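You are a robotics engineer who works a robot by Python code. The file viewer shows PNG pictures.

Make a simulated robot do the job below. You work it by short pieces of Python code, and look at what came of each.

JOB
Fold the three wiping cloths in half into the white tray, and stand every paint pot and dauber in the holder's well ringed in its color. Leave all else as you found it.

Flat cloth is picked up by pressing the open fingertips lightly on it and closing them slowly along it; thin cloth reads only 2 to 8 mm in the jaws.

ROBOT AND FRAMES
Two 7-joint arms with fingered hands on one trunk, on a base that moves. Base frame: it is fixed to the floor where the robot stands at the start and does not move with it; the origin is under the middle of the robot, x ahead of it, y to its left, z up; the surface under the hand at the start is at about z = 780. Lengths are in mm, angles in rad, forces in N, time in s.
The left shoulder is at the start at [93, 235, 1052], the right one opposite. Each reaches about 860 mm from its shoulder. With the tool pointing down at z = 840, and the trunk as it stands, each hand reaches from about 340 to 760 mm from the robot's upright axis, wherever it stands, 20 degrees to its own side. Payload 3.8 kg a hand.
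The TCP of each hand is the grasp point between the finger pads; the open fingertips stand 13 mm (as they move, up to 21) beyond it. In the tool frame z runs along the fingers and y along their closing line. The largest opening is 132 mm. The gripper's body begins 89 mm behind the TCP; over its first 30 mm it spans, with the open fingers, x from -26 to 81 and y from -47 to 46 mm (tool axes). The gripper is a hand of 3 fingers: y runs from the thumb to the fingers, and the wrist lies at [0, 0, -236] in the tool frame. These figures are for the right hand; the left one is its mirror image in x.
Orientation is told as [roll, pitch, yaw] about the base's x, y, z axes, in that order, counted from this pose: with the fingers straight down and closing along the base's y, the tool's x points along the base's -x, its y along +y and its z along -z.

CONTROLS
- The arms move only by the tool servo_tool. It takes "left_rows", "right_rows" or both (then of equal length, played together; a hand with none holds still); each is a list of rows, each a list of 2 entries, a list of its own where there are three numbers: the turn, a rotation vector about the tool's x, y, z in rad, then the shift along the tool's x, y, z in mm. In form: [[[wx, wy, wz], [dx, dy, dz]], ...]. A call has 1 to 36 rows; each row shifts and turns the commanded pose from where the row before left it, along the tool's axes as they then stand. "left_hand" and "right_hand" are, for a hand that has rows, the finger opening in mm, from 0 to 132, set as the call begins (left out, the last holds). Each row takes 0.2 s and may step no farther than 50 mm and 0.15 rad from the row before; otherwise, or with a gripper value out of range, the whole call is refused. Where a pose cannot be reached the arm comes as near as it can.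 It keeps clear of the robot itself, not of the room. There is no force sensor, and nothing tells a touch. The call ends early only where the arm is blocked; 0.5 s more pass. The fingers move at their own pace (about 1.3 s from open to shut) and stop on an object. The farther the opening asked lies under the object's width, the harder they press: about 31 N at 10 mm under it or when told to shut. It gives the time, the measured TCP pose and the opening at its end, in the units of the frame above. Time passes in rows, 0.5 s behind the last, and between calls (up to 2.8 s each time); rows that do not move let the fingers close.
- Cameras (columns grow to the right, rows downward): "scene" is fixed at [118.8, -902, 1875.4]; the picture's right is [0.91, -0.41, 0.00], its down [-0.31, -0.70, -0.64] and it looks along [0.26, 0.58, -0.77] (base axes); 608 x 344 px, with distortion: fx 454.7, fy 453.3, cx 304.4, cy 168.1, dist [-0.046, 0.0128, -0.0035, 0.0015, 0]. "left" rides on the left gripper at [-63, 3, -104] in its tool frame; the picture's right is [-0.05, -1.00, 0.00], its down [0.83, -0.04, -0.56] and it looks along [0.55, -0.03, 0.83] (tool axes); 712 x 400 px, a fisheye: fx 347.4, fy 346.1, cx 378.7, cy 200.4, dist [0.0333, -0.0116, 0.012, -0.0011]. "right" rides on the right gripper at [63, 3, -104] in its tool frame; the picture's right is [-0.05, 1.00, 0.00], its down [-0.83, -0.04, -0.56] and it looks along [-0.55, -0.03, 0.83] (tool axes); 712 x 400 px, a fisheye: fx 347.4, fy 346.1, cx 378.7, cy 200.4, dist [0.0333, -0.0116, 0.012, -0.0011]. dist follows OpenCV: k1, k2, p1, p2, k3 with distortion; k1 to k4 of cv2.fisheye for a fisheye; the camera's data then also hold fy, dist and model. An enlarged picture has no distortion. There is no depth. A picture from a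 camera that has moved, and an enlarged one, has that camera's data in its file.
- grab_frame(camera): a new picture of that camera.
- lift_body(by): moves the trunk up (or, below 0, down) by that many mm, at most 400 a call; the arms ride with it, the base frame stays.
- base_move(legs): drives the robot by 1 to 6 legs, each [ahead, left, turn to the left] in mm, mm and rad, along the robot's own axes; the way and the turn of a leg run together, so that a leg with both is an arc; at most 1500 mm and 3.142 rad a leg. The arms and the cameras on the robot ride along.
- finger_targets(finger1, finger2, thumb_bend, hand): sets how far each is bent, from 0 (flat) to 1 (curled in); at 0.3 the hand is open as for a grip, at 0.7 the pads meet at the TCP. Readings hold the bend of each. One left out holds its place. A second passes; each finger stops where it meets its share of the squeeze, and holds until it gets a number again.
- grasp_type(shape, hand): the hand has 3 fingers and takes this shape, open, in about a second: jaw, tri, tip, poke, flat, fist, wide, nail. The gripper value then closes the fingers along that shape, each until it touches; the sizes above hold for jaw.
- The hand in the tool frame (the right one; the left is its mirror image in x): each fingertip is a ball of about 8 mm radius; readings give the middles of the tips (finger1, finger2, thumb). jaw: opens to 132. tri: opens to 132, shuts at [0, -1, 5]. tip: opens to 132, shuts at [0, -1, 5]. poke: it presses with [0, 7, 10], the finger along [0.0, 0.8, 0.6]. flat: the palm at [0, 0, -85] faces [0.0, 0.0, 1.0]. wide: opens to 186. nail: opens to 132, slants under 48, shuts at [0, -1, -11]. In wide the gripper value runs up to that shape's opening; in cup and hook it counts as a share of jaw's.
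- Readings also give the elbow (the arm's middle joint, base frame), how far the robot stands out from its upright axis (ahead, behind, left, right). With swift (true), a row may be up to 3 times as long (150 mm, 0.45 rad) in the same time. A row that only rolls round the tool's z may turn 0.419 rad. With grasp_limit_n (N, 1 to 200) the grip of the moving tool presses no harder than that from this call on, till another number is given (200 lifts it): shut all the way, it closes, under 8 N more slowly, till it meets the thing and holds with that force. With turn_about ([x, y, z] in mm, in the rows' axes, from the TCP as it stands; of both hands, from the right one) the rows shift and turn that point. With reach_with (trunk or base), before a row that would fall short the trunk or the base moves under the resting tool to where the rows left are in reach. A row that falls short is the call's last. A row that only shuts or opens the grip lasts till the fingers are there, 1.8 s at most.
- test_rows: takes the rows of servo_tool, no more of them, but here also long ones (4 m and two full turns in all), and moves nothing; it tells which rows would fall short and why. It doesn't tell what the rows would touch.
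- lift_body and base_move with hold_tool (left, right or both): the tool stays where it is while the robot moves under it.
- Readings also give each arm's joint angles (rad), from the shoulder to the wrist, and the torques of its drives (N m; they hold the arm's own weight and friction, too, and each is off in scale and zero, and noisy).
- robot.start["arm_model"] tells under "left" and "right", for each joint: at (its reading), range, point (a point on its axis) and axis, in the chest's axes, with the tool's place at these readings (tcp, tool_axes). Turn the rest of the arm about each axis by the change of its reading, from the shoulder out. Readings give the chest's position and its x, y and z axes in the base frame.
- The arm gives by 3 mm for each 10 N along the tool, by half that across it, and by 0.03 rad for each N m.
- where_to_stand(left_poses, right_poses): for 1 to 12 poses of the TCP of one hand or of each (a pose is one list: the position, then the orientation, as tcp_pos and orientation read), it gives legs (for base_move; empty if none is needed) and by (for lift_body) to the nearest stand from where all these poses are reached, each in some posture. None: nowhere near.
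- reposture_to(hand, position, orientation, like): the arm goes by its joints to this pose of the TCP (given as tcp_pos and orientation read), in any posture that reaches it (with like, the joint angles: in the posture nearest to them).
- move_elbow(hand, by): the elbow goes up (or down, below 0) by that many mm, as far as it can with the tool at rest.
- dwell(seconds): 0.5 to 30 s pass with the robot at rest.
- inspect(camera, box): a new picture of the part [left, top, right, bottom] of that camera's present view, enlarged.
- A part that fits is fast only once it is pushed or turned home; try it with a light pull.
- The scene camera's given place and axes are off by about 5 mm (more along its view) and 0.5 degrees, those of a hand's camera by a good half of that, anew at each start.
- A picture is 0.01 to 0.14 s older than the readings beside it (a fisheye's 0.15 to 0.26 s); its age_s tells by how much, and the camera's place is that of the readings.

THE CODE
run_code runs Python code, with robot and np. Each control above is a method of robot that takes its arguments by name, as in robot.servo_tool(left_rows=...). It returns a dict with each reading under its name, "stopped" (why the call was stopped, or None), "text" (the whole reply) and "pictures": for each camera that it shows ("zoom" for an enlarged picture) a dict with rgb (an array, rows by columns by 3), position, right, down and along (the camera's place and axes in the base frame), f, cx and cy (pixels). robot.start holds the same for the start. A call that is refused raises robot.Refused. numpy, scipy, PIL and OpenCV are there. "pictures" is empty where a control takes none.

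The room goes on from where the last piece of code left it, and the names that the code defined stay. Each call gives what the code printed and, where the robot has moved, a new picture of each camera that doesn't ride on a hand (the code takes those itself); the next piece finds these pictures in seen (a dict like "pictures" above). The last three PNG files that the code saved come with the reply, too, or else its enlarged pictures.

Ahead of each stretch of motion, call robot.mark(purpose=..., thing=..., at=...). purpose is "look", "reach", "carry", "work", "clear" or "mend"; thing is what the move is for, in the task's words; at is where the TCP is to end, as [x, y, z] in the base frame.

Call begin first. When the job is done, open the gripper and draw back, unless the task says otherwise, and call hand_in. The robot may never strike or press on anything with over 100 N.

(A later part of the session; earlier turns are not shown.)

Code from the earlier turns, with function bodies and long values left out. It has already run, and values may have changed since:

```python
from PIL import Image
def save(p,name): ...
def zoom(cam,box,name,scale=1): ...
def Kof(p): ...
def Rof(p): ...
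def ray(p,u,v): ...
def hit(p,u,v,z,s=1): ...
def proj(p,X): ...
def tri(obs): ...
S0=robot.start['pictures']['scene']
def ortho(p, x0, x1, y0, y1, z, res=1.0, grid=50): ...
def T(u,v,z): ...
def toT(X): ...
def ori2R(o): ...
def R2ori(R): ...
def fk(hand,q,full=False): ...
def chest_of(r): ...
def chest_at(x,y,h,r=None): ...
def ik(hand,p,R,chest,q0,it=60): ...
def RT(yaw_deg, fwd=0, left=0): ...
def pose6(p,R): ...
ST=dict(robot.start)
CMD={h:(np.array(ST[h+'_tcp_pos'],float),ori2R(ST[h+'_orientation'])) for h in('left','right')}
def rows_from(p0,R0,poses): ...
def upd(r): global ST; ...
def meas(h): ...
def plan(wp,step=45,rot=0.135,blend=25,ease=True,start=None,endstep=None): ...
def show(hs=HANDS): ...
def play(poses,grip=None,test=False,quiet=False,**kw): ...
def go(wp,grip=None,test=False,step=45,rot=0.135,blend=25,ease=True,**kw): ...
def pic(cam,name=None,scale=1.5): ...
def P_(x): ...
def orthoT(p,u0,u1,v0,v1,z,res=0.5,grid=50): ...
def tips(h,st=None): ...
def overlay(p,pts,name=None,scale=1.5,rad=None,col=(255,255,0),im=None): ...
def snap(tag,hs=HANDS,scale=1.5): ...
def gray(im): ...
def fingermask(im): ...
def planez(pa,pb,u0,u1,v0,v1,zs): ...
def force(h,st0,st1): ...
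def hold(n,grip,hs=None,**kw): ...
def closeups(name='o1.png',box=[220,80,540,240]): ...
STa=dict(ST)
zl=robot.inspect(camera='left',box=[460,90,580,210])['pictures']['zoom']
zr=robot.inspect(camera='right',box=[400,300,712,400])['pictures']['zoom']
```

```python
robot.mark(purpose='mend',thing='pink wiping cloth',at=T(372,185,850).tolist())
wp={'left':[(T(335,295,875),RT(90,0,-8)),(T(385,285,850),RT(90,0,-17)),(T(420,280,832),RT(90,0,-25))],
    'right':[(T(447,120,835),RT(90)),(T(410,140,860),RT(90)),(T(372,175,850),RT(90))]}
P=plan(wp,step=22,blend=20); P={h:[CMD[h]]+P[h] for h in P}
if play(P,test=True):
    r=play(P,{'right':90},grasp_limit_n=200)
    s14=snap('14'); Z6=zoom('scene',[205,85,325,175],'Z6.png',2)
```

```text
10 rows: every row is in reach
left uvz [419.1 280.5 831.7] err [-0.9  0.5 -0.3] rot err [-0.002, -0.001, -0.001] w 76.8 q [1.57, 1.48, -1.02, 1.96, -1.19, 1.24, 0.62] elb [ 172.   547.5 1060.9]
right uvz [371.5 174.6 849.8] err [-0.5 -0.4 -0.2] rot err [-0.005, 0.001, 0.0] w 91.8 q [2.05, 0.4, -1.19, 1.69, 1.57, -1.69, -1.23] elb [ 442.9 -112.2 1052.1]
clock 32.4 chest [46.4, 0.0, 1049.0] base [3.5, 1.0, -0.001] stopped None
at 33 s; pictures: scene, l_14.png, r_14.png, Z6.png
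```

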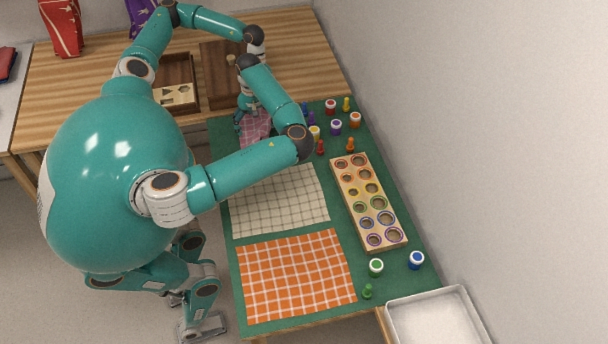

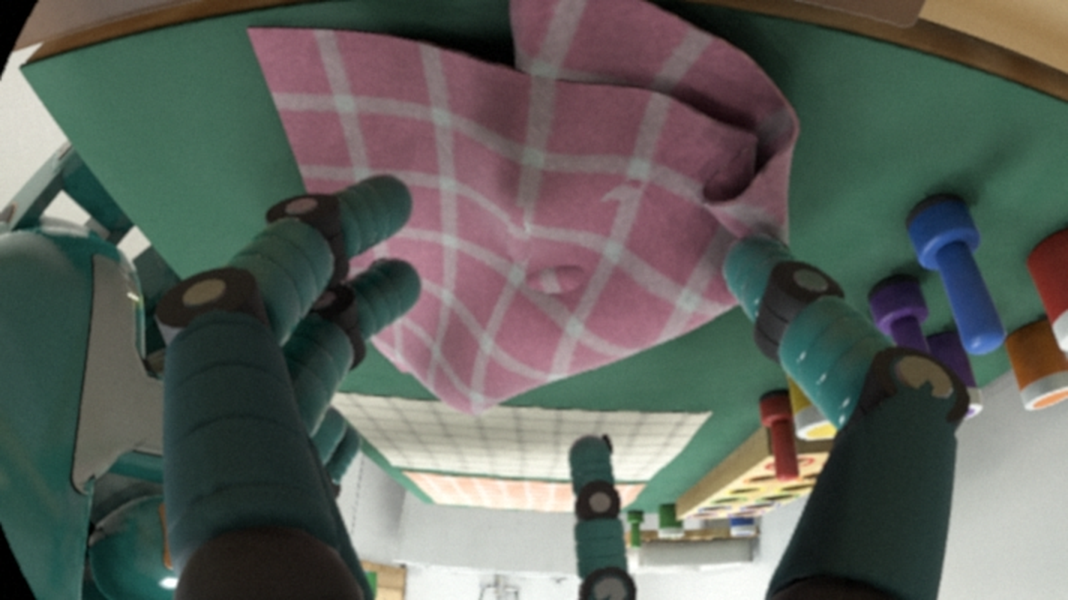

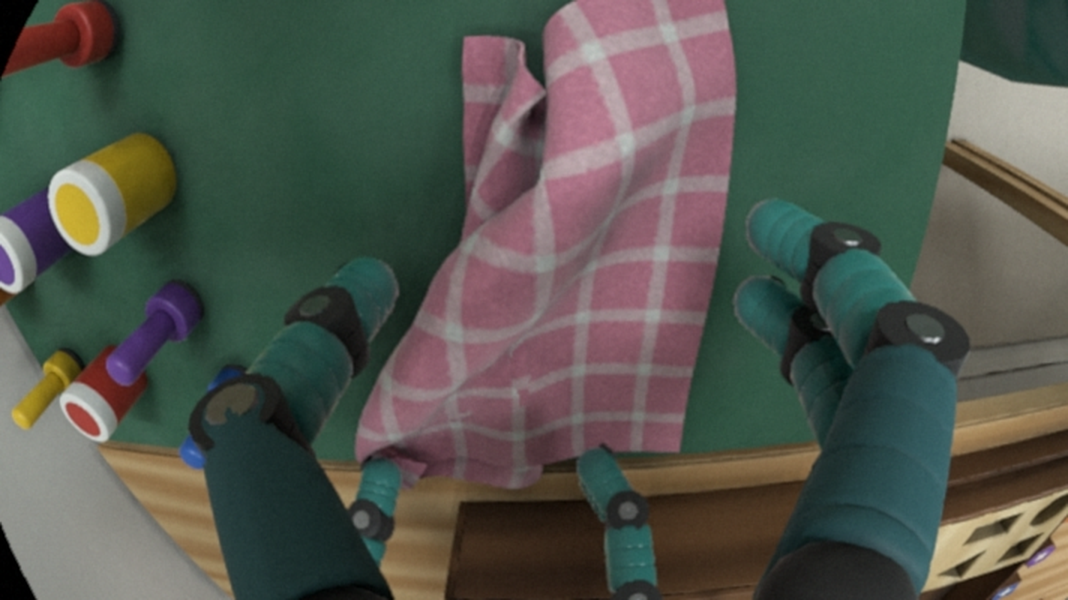

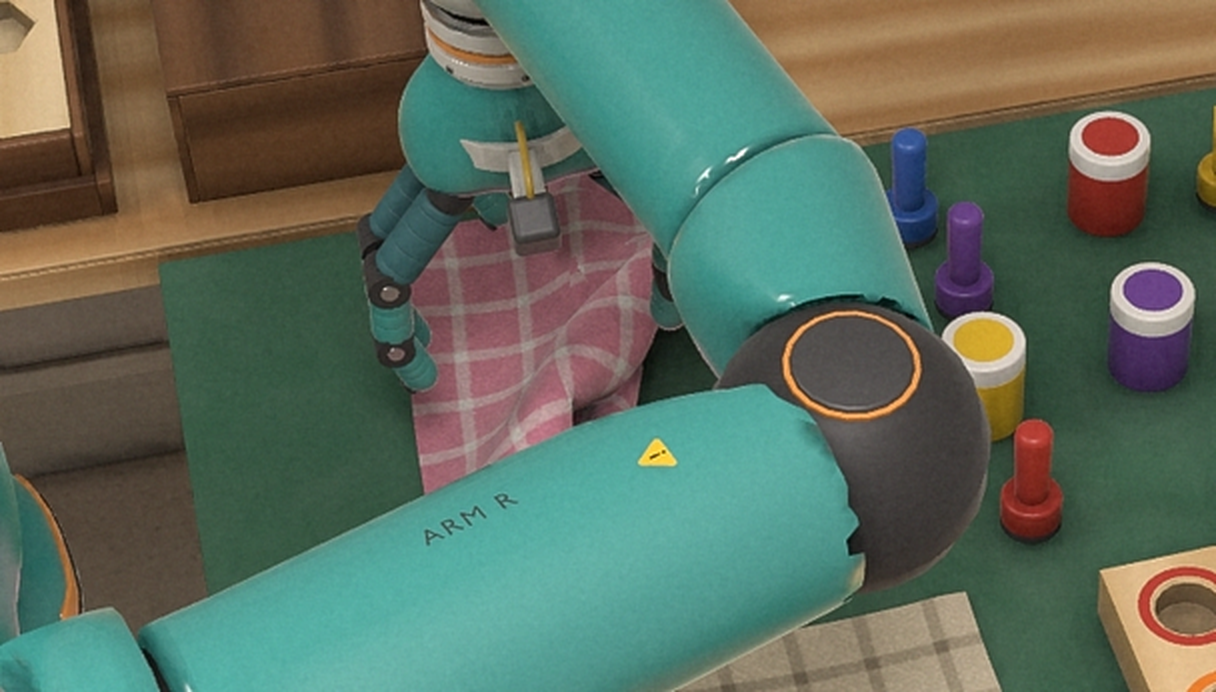

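```python
print([toT(hit(s14['right'],*uv,775,1.5)) for uv in [(735,60),(720,240),(700,340),(682,450),(463,37),(463,230),(400,340)]])
wp={'right':[(T(396,212,815),RT(90,1)),(T(396,212,787),RT(90,1))]}
P=plan(wp,step=[25,10],blend=10)
if play(P,test=True):
    STa=dict(ST)
    r=play(P,{'right':120}); print(force('right',STa,ST),ST['right_fingertips'])
    s15=snap('15')
```

```text
[array([313.6, 135. , 775. ]), array([314.5, 205. , 775. ]), array([318.4, 254.5, 775. ]), array([320. , 329.2, 775. ]), array([404.9, 123.8, 775. ]), array([414.3, 195.8, 775. ]), array([452.2, 247.7, 775. ])]
7 rows: every row is in reach
right uvz [396.8 212.7 792.7] err [0.8 0.7 5.7] rot err [0.011, 0.021, -0.001] w 119.8 q [1.99, 0.29, -1.26, 1.47, 1.46, -1.6, -1.36] elb [ 430.9  -85.8 1021.1]
clock 34.4 chest [46.3, -0.3, 1049.1] base [3.5, 1.0, -0.001] stopped None
(array([ 3.6, -0.5, 14.8]), [-5.28, -3.28, -5.57, 0.83, 0.13, -0.04, 0.01]) [[12.4, 69.1, 5.6], [-12.2, 68.4, 4.9], [1.0, -68.4, 4.6]]
at 34 s; pictures: scene, l_15.png, r_15.png
```

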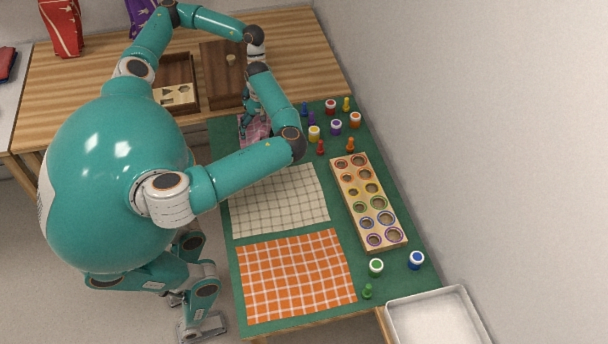

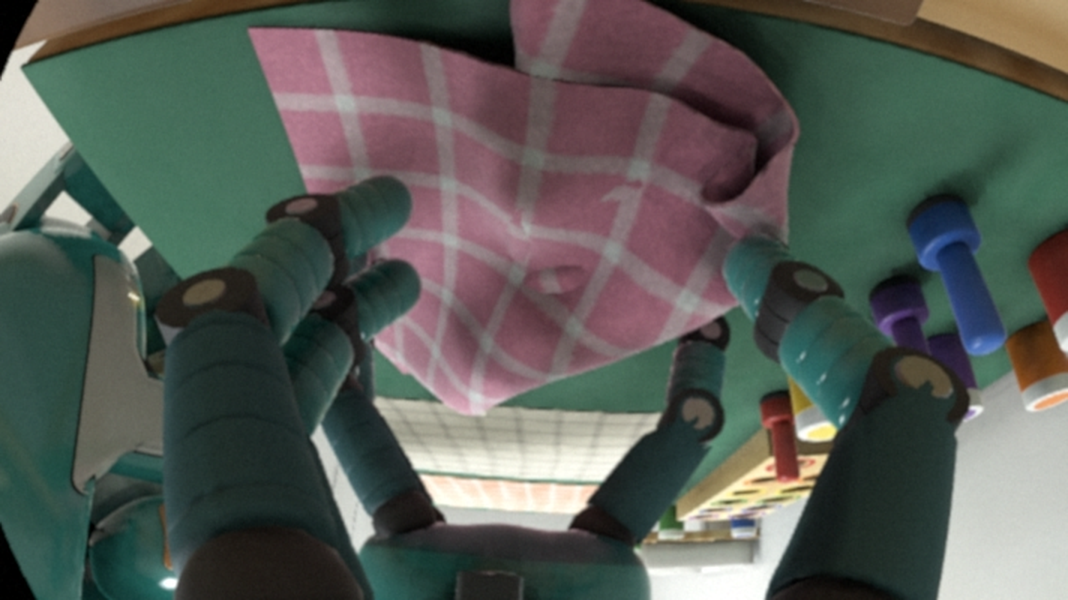

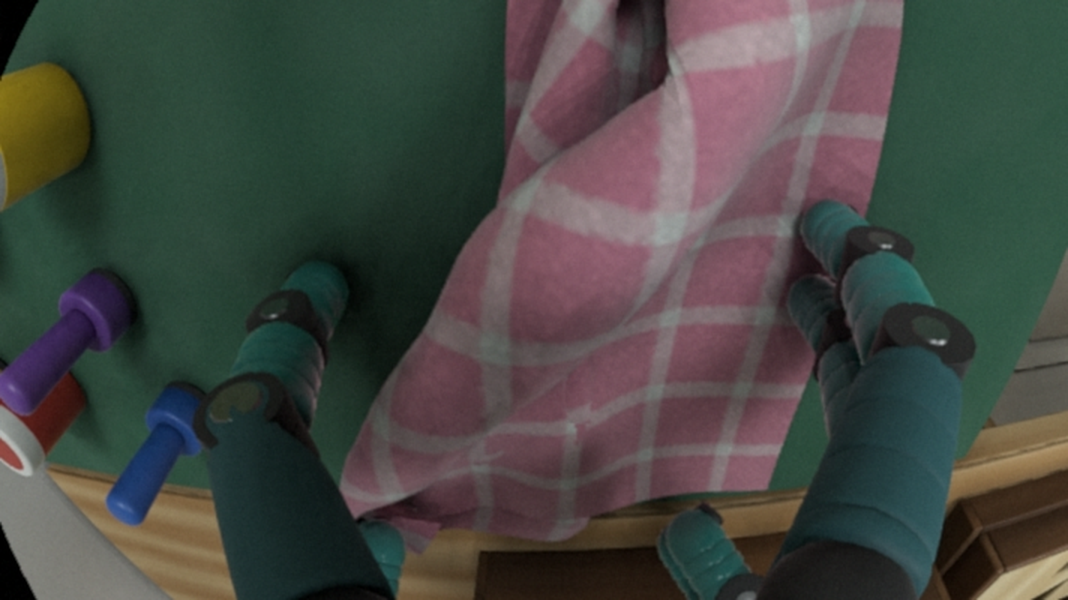

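```python
STa=dict(ST)
r=go({'right':[(T(396,212,783),RT(90,1)),(T(396,212,783),RT(90,1))],'left':[(T(421,280,833),RT(90,0,-25)),(T(438,288,855),RT(90,0,-25))]},step=[4,9],blend=0)
print(force('left',STa,ST),force('right',STa,ST),ST['right_fingertips'],ST['left_fingertips'])
s16=snap('16')
```

```text
right uvz [396.6 212.7 792.3] err [0.6 0.7 9.3] rot err [0.013, 0.033, -0.001] w 121.0 q [2.0, 0.29, -1.27, 1.46, 1.49, -1.58, -1.37] elb [ 430.8  -85.9 1024. ]
left uvz [436.6 287.  855.1] err [-1.4 -1.   0.1] rot err [0.001, 0.002, -0.004] w 75.0 q [1.62, 1.45, -1.0, 1.88, -1.16, 1.32, 0.6] elb [ 182.2  543.1 1064. ]
clock 36.1 chest [45.9, -0.5, 1049.0] base [3.5, 1.0, -0.001] stopped None
(array([-2.7, -1. , -1.9]), [1.63, 0.58, 0.64, -1.03, -0.41, -0.37, 0.03]) (array([-0.3, -1.5,  6.4]), [-1.95, -0.9, -2.04, -0.25, -0.4, 0.13, 0.02]) [[11.8, 67.8, 5.3], [-11.8, 67.5, 4.6], [1.0, -68.4, 4.6]] [[-12.1, 45.7, 5.7], [12.0, 45.7, 5.5], [0.7, -44.8, 3.7]]
at 36 s; pictures: scene, l_16.png, r_16.png
```

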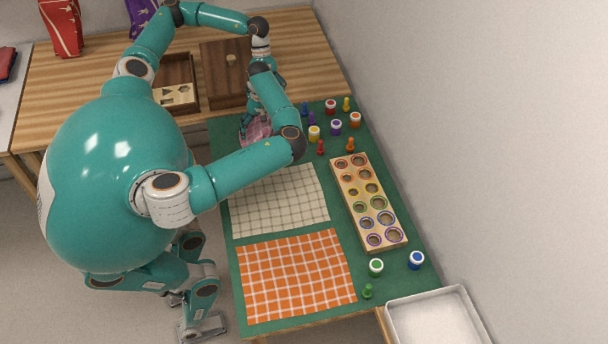

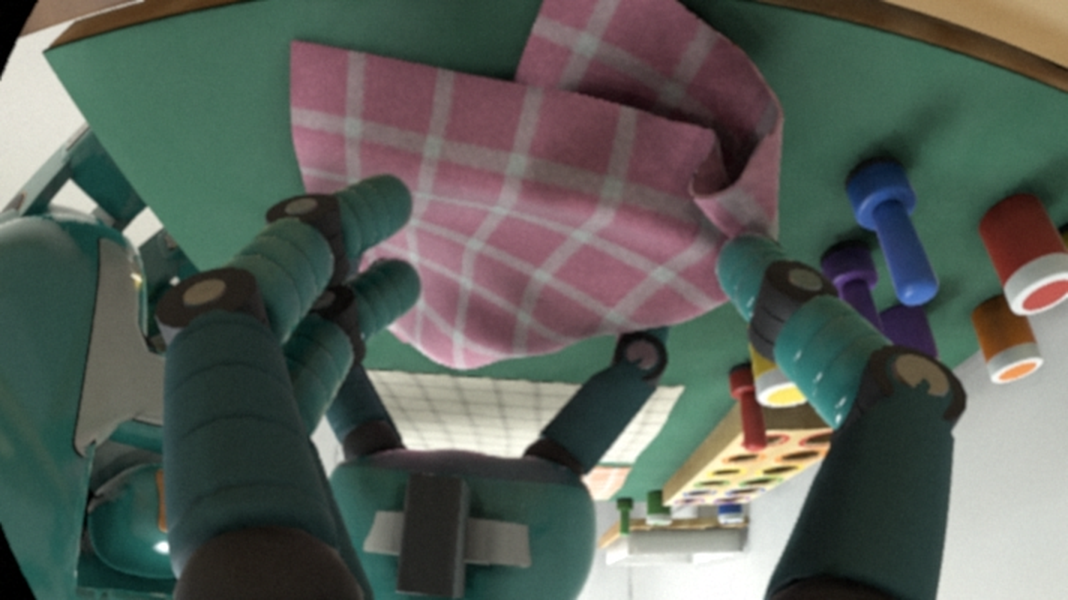

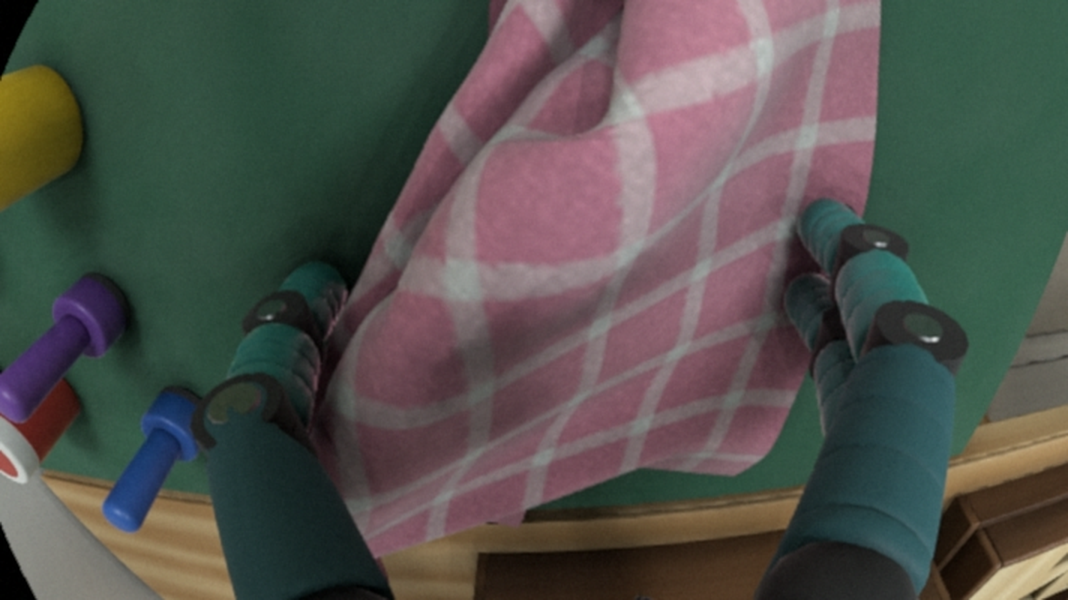

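```python
r=go({'left':[(T(446,292,868),RT(90,0,-25))]},step=6,blend=0)
print(force('left',STa,ST),force('right',STa,ST),ST['right_fingertips'],ST['left_fingertips'])
s17=snap('17')
```

```text
left uvz [442.1 290.1 866.6] err [-3.9 -1.9 -1.4] rot err [0.002, 0.009, -0.009] w 77.4 q [1.64, 1.43, -1.0, 1.83, -1.14, 1.37, 0.59] elb [ 187.6  540.1 1066.2]
clock 37.8 chest [45.7, -0.4, 1049.1] base [3.5, 1.0, -0.001] stopped None
(array([-7.3, -2. , -3.9]), [3.46, 1.11, 1.84, -2.62, -0.95, -1.13, 0.06]) (array([-0.9, -1.6,  5.6]), [-1.06, -0.76, -2.37, -0.5, -0.48, 0.13, 0.15]) [[11.8, 67.8, 5.3], [-11.8, 67.5, 4.6], [1.0, -68.4, 4.6]] [[-12.1, 45.7, 5.7], [12.0, 45.7, 5.5], [0.7, -44.8, 3.7]]
at 38 s; pictures: scene, l_17.png, r_17.png
```

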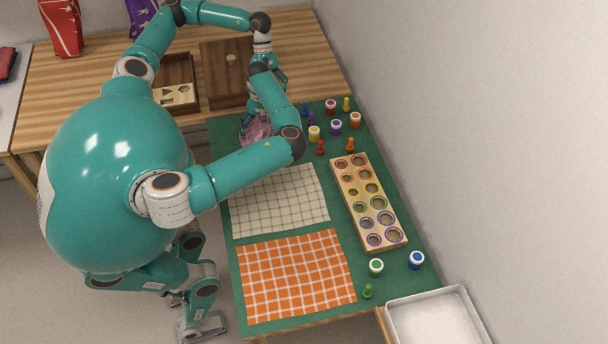

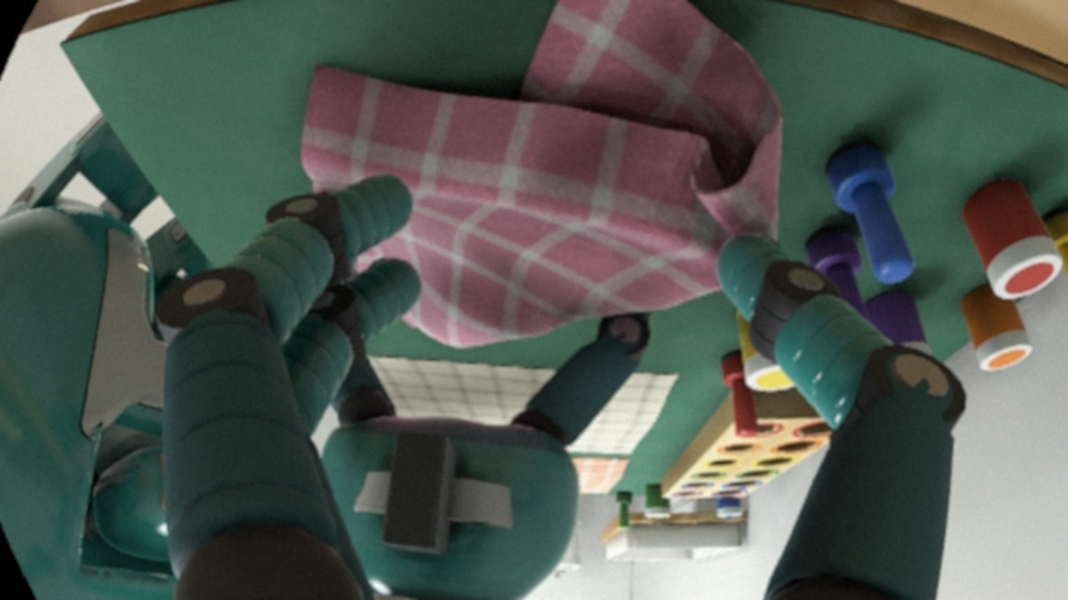

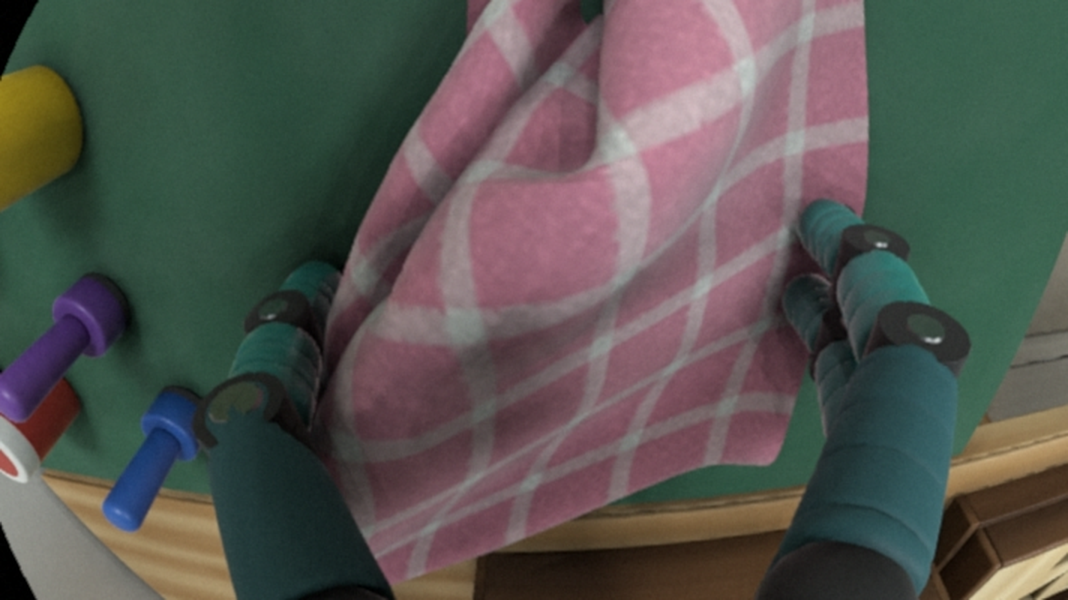

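```python
pc,Rc_=CMD['left']; tt=pc+Rc_@np.array([0,-46,4.]); print(toT(tt))
R1=RT(90,-18,-25); d=T(0.8,0.35,0.48)
p1=tt-R1@np.array([0,-21,4.])
wp={'left':[(p1,R1),(p1+8*d,R1)]}
P=plan(wp,step=[10,5],rot=0.08,blend=0)
if play(P,test=True):
    r=play(P,{'left':25})
    print(force('left',STa,ST),force('right',STa,ST),ST['right_fingertips'],ST['left_fingertips'])
    s18=snap('18')
```

```text
[492.  290.3 864.4]
7 rows: every row is in reach
left uvz [475.5 294.6 876.6] err [-4.1 -1.6 -1.3] rot err [-0.0, 0.011, -0.009] w 23.8 q [1.79, 1.14, -1.08, 1.34, -1.05, 1.76, 0.49] elb [ 267.6  486.9 1052. ]
clock 40.1 chest [45.5, -0.5, 1049.1] base [3.5, 1.0, -0.001] stopped None
(array([-9.7, -1.7, -8.2]), [7.08, 1.14, 1.41, -2.39, -0.7, -0.99, 0.0]) (array([ 0.3, -0.8,  6. ]), [-2.03, -0.71, -2.07, 0.31, -0.34, 0.29, 0.01]) [[11.8, 67.8, 5.3], [-12.8, 68.2, 5.5], [1.0, -68.4, 4.6]] [[-12.2, 20.3, 4.7], [12.0, 20.7, 4.8], [-0.4, -21.2, 4.2]]
at 40 s; pictures: scene, l_18.png, r_18.png
```

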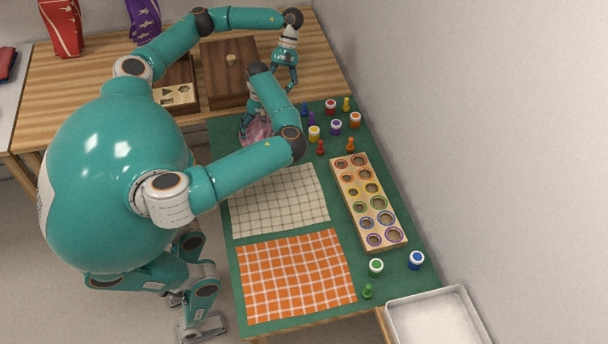

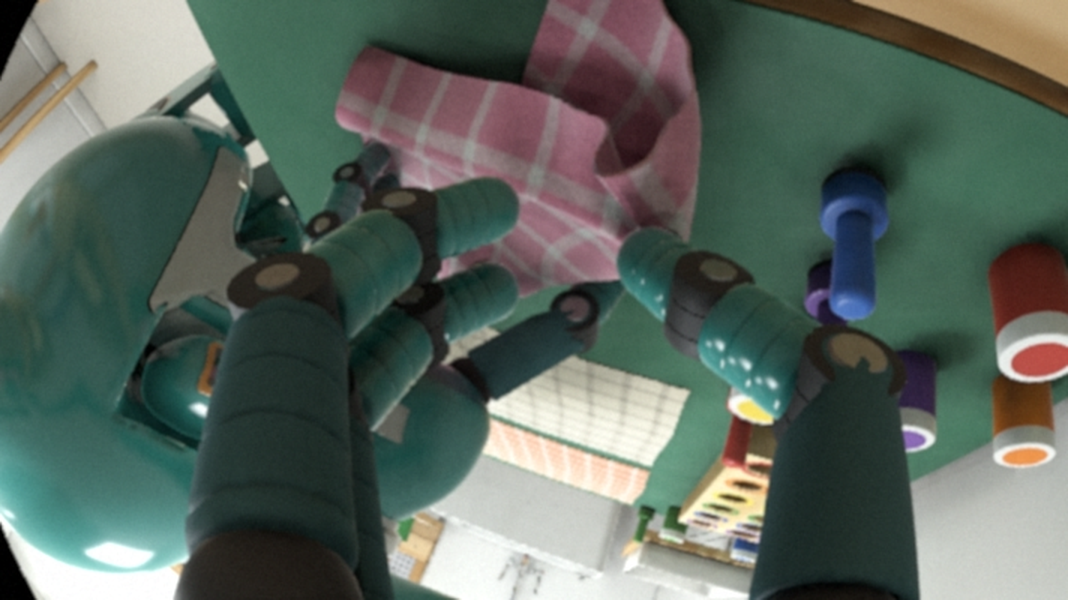

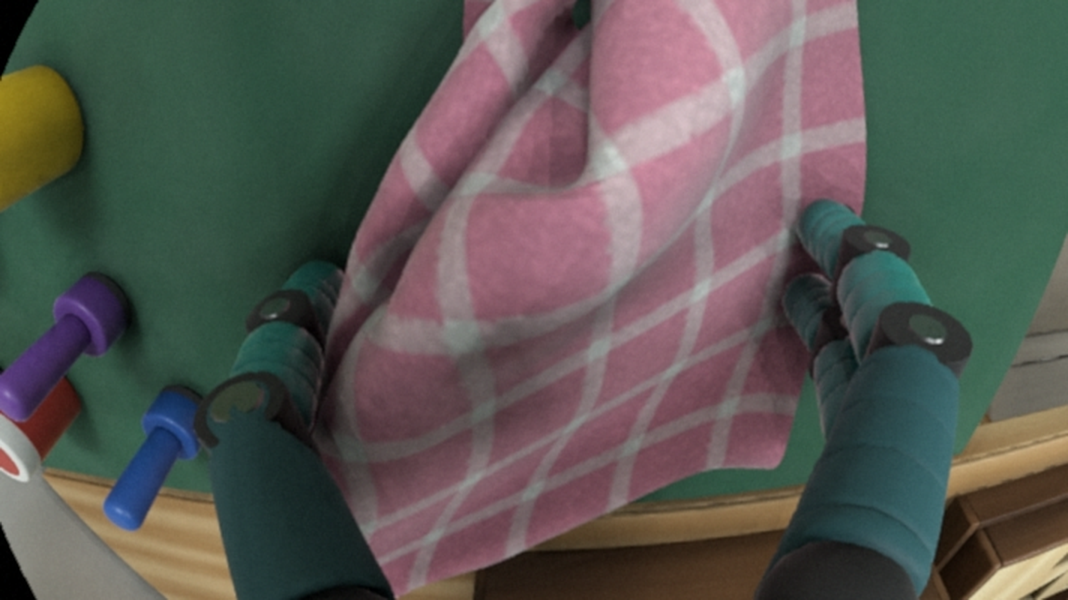

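```python
zl=robot.inspect(camera='left',box=[380,100,490,210])['pictures']['zoom']; zr=robot.inspect(camera='right',box=[200,350,330,400])['pictures']['zoom']
Image.fromarray(np.hstack([zl['rgb'],zr['rgb']])).save('o1.png')
print(proj(S0,tips('left')))
Z5=zoom('scene',[255,70,315,115],'Z5.png',2)
```

```text
[[272.9  88.9]
 [274.3  90.8]
 [285.5  91.4]]
at 40 s; pictures: o1.png, Z5.png
```

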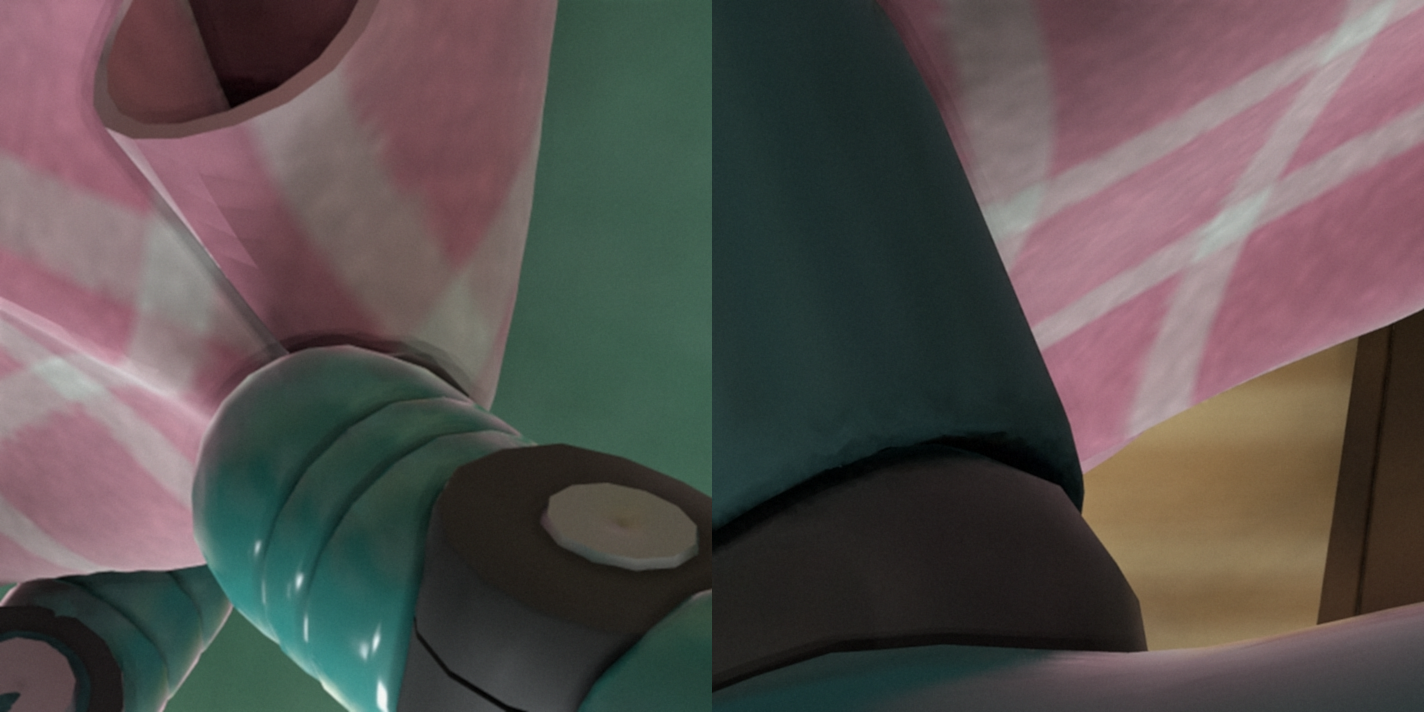

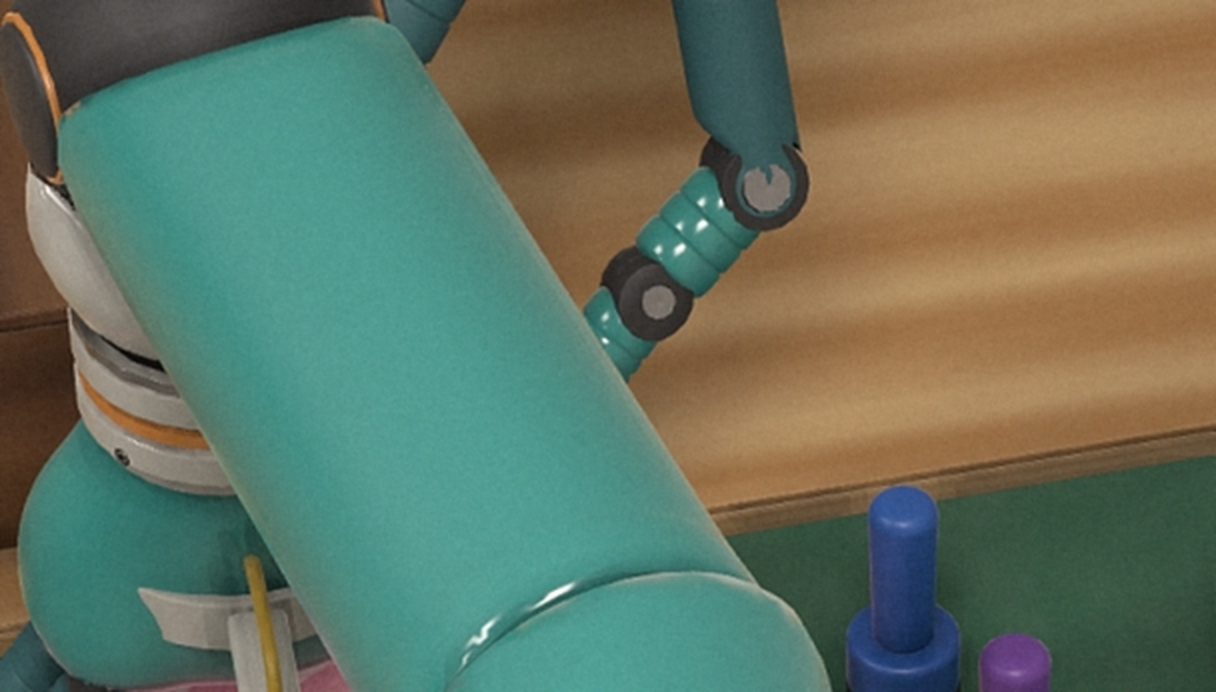

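```python
pc,R1=CMD['left']
r=go({'right':[(T(396,212,783),RT(90,3.5)),(T(396,212,783),RT(90,3.5))],'left':[(pc+1*d,R1),(pc+18*d,R1)]},step=[4,6],rot=0.03,blend=0)
print(force('left',STa,ST),force('right',STa,ST),ST['right_fingertips'],ST['left_fingertips'])
s19=snap('19')
```

```text
right uvz [396.4 212.7 794.2] err [ 0.4  0.7 11.2] rot err [0.019, 0.046, 0.004] w 120.6 q [2.01, 0.29, -1.28, 1.48, 1.47, -1.58, -1.35] elb [ 430.9  -85.9 1027. ]
left uvz [493.5 302.2 887.1] err [-0.5 -0.3  0.5] rot err [-0.001, -0.0, -0.0] w 25.3 q [1.83, 1.11, -1.08, 1.24, -1.07, 1.8, 0.45] elb [ 277.6  477.6 1057.1]
clock 42.4 chest [46.0, -0.5, 1049.1] base [3.5, 1.0, -0.001] stopped None
(array([ 0.2,  1.1, -5.9]), [4.8, -0.18, -0.67, 0.47, 0.12, 0.36, 0.01]) (array([-0.1, -0.6,  7.9]), [-2.61, -0.71, -2.91, 0.41, -0.78, 0.15, 0.09]) [[11.8, 67.8, 5.3], [-11.5, 68.2, 5.5], [-1.0, -69.8, 4.8]] [[-12.2, 20.3, 4.7], [12.0, 20.7, 4.8], [0.6, -22.0, 4.7]]
at 42 s; pictures: scene, l_19.png, r_19.png
```

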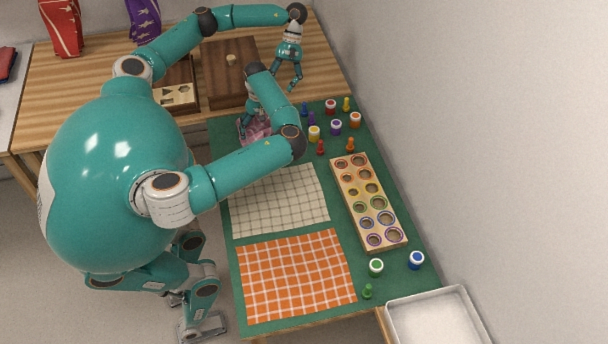

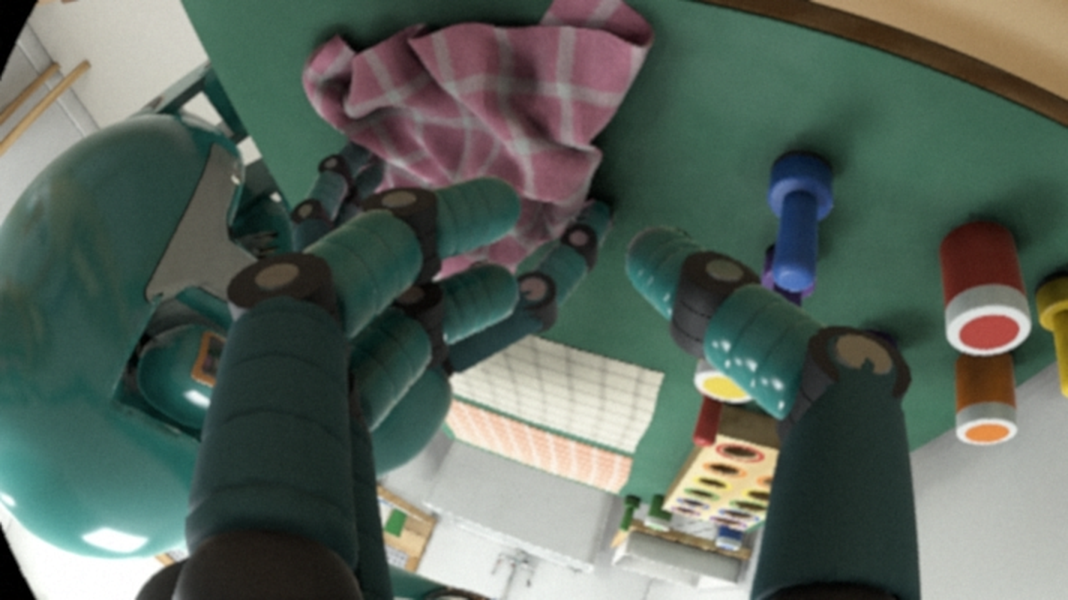

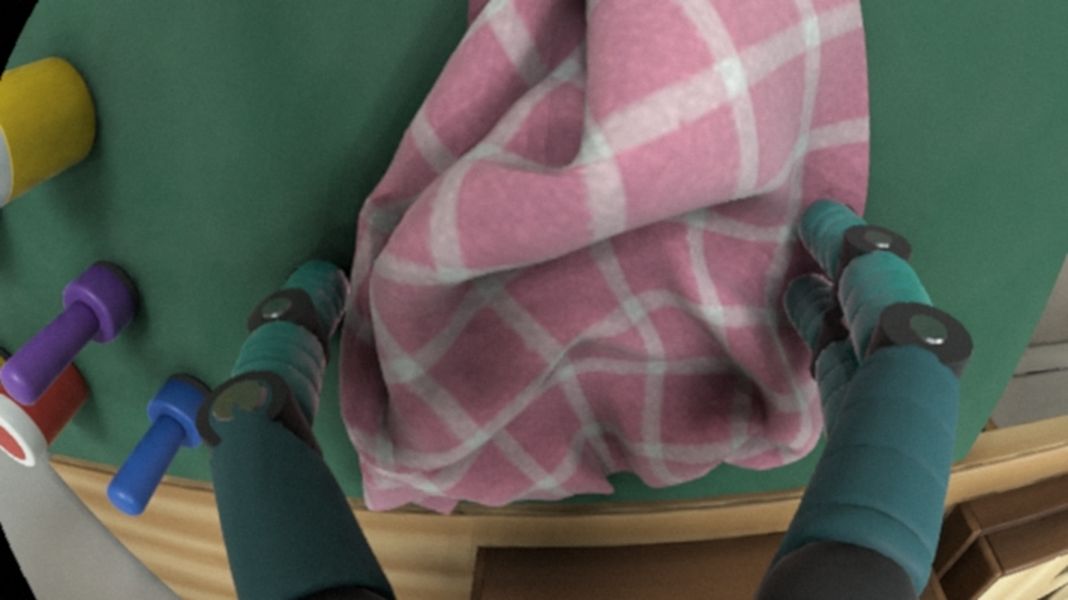

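```python
robot.mark(purpose='reach',thing='pink wiping cloth',at=T(335,120,794).tolist())
r=go({'right':[(T(396,210,845),RT(90))]},step=25)
s20=snap('20',['right'])
wp={'left':[(T(345,272,868),RT(90))],'right':[(T(340,122,862),RT(90))]}
if go(wp,test=True):
    r=go(wp,{'left':26,'right':26},step=35)
    s21=snap('21')
    Image.fromarray(np.hstack([orthoT(s21['left'],220,520,20,340,779),orthoT(s21['right'],220,520,20,340,775)])).save('o1.png')
```

```text
right uvz [395.6 210.5 844.9] err [-0.4  0.5 -0.1] rot err [-0.004, -0.001, 0.001] w 119.8 q [2.08, 0.31, -1.21, 1.48, 1.54, -1.67, -1.35] elb [ 431.5  -84.7 1053.1]
clock 43.5 chest [46.7, 0.1, 1048.9] base [3.5, 1.0, -0.001] stopped None
6 rows: every row is in reach
left uvz [344.7 272.2 868.2] err [-0.3  0.2  0.2] rot err [-0.002, 0.0, -0.001] w 25.8 q [1.86, 1.44, -1.12, 2.33, -1.38, 1.56, 1.15] elb [ 196.1  532.6 1101.1]
right uvz [340.2 121.9 861.7] err [ 0.2 -0.1 -0.3] rot err [-0.003, -0.004, 0.001] w 25.0 q [2.03, 0.52, -1.16, 1.96, 1.62, -1.7, -1.08] elb [ 452.2 -152.3 1058.1]
clock 45.9 chest [46.5, 0.1, 1050.0] base [3.5, 1.0, -0.001] stopped None
at 46 s; pictures: scene, l_21.png, r_21.png, o1.png
```

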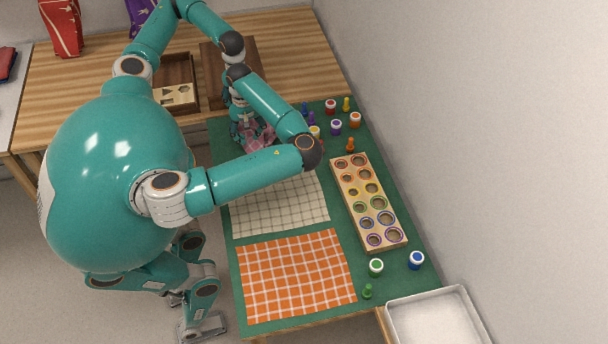

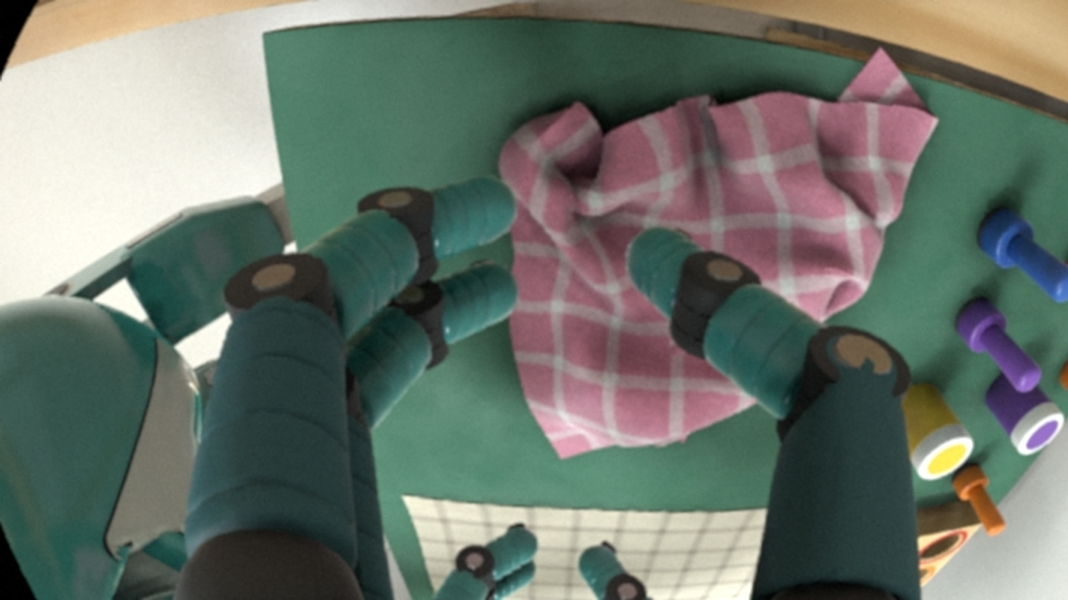

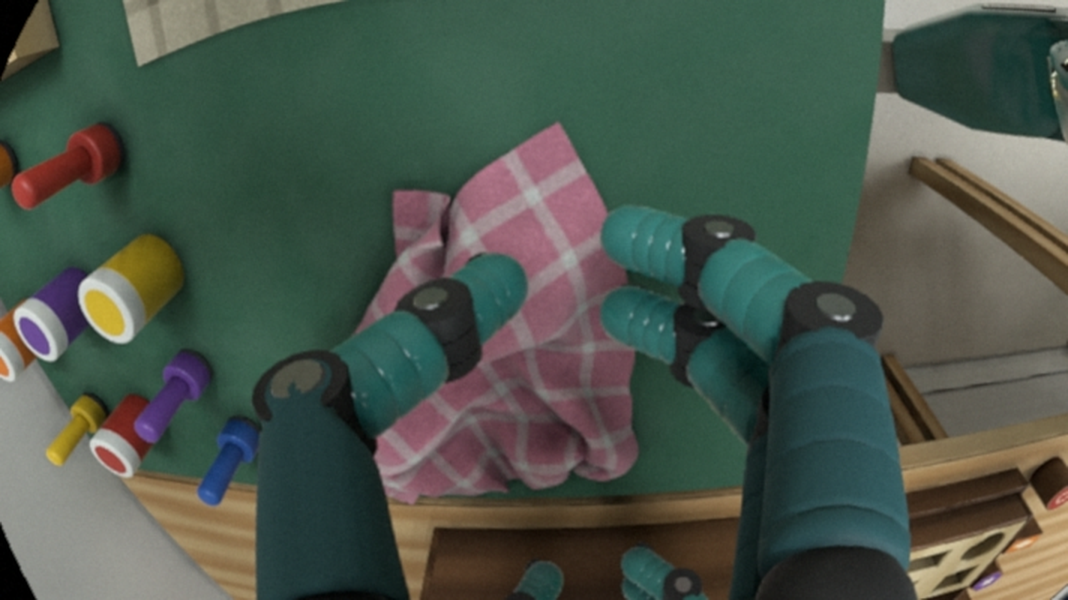

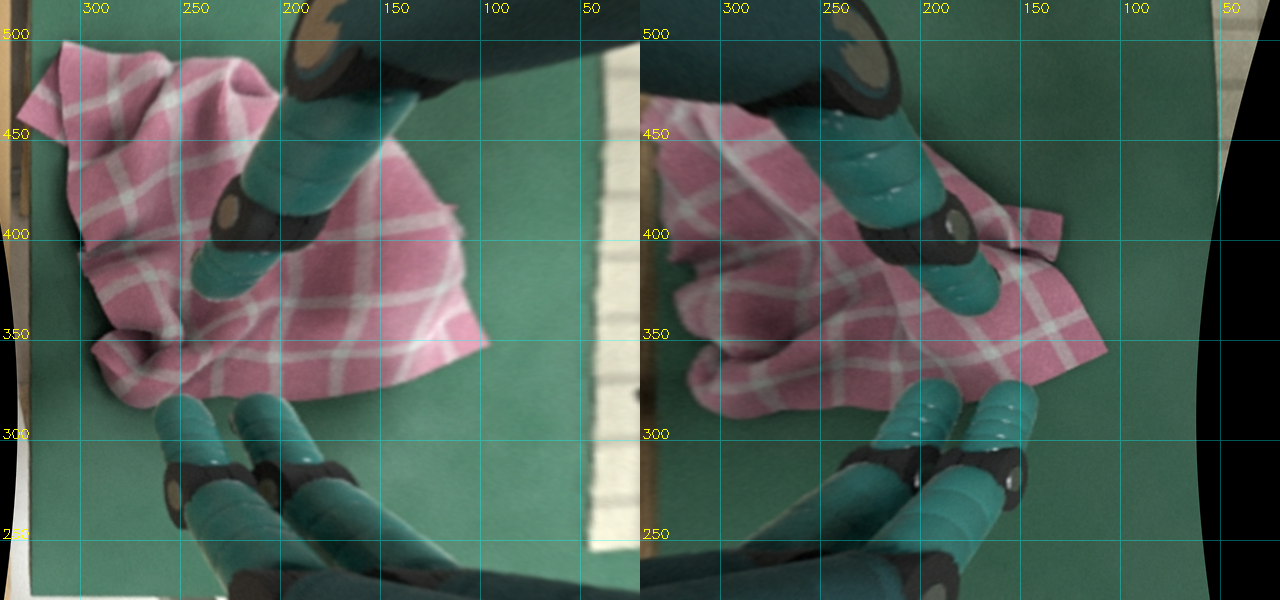

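```python
zl=robot.inspect(camera='left',box=[310,40,460,190])['pictures']['zoom']; zr=robot.inspect(camera='right',box=[310,260,450,350])['pictures']['zoom']
Image.fromarray(np.hstack([zl['rgb'],zr['rgb']])).save('o1.png')
zr2=robot.inspect(camera='right',box=[240,60,440,260])['pictures']['zoom'];zl2=robot.inspect(camera='left',box=[320,20,640,320])['pictures']['zoom']
Image.fromarray(np.hstack([zl2['rgb'],zr2['rgb']])).save('o2.png')
Z6=zoom('scene',[215,105,305,165],'Z6.png',2)
```

```text
at 46 s; pictures: o1.png, o2.png, Z6.png
```

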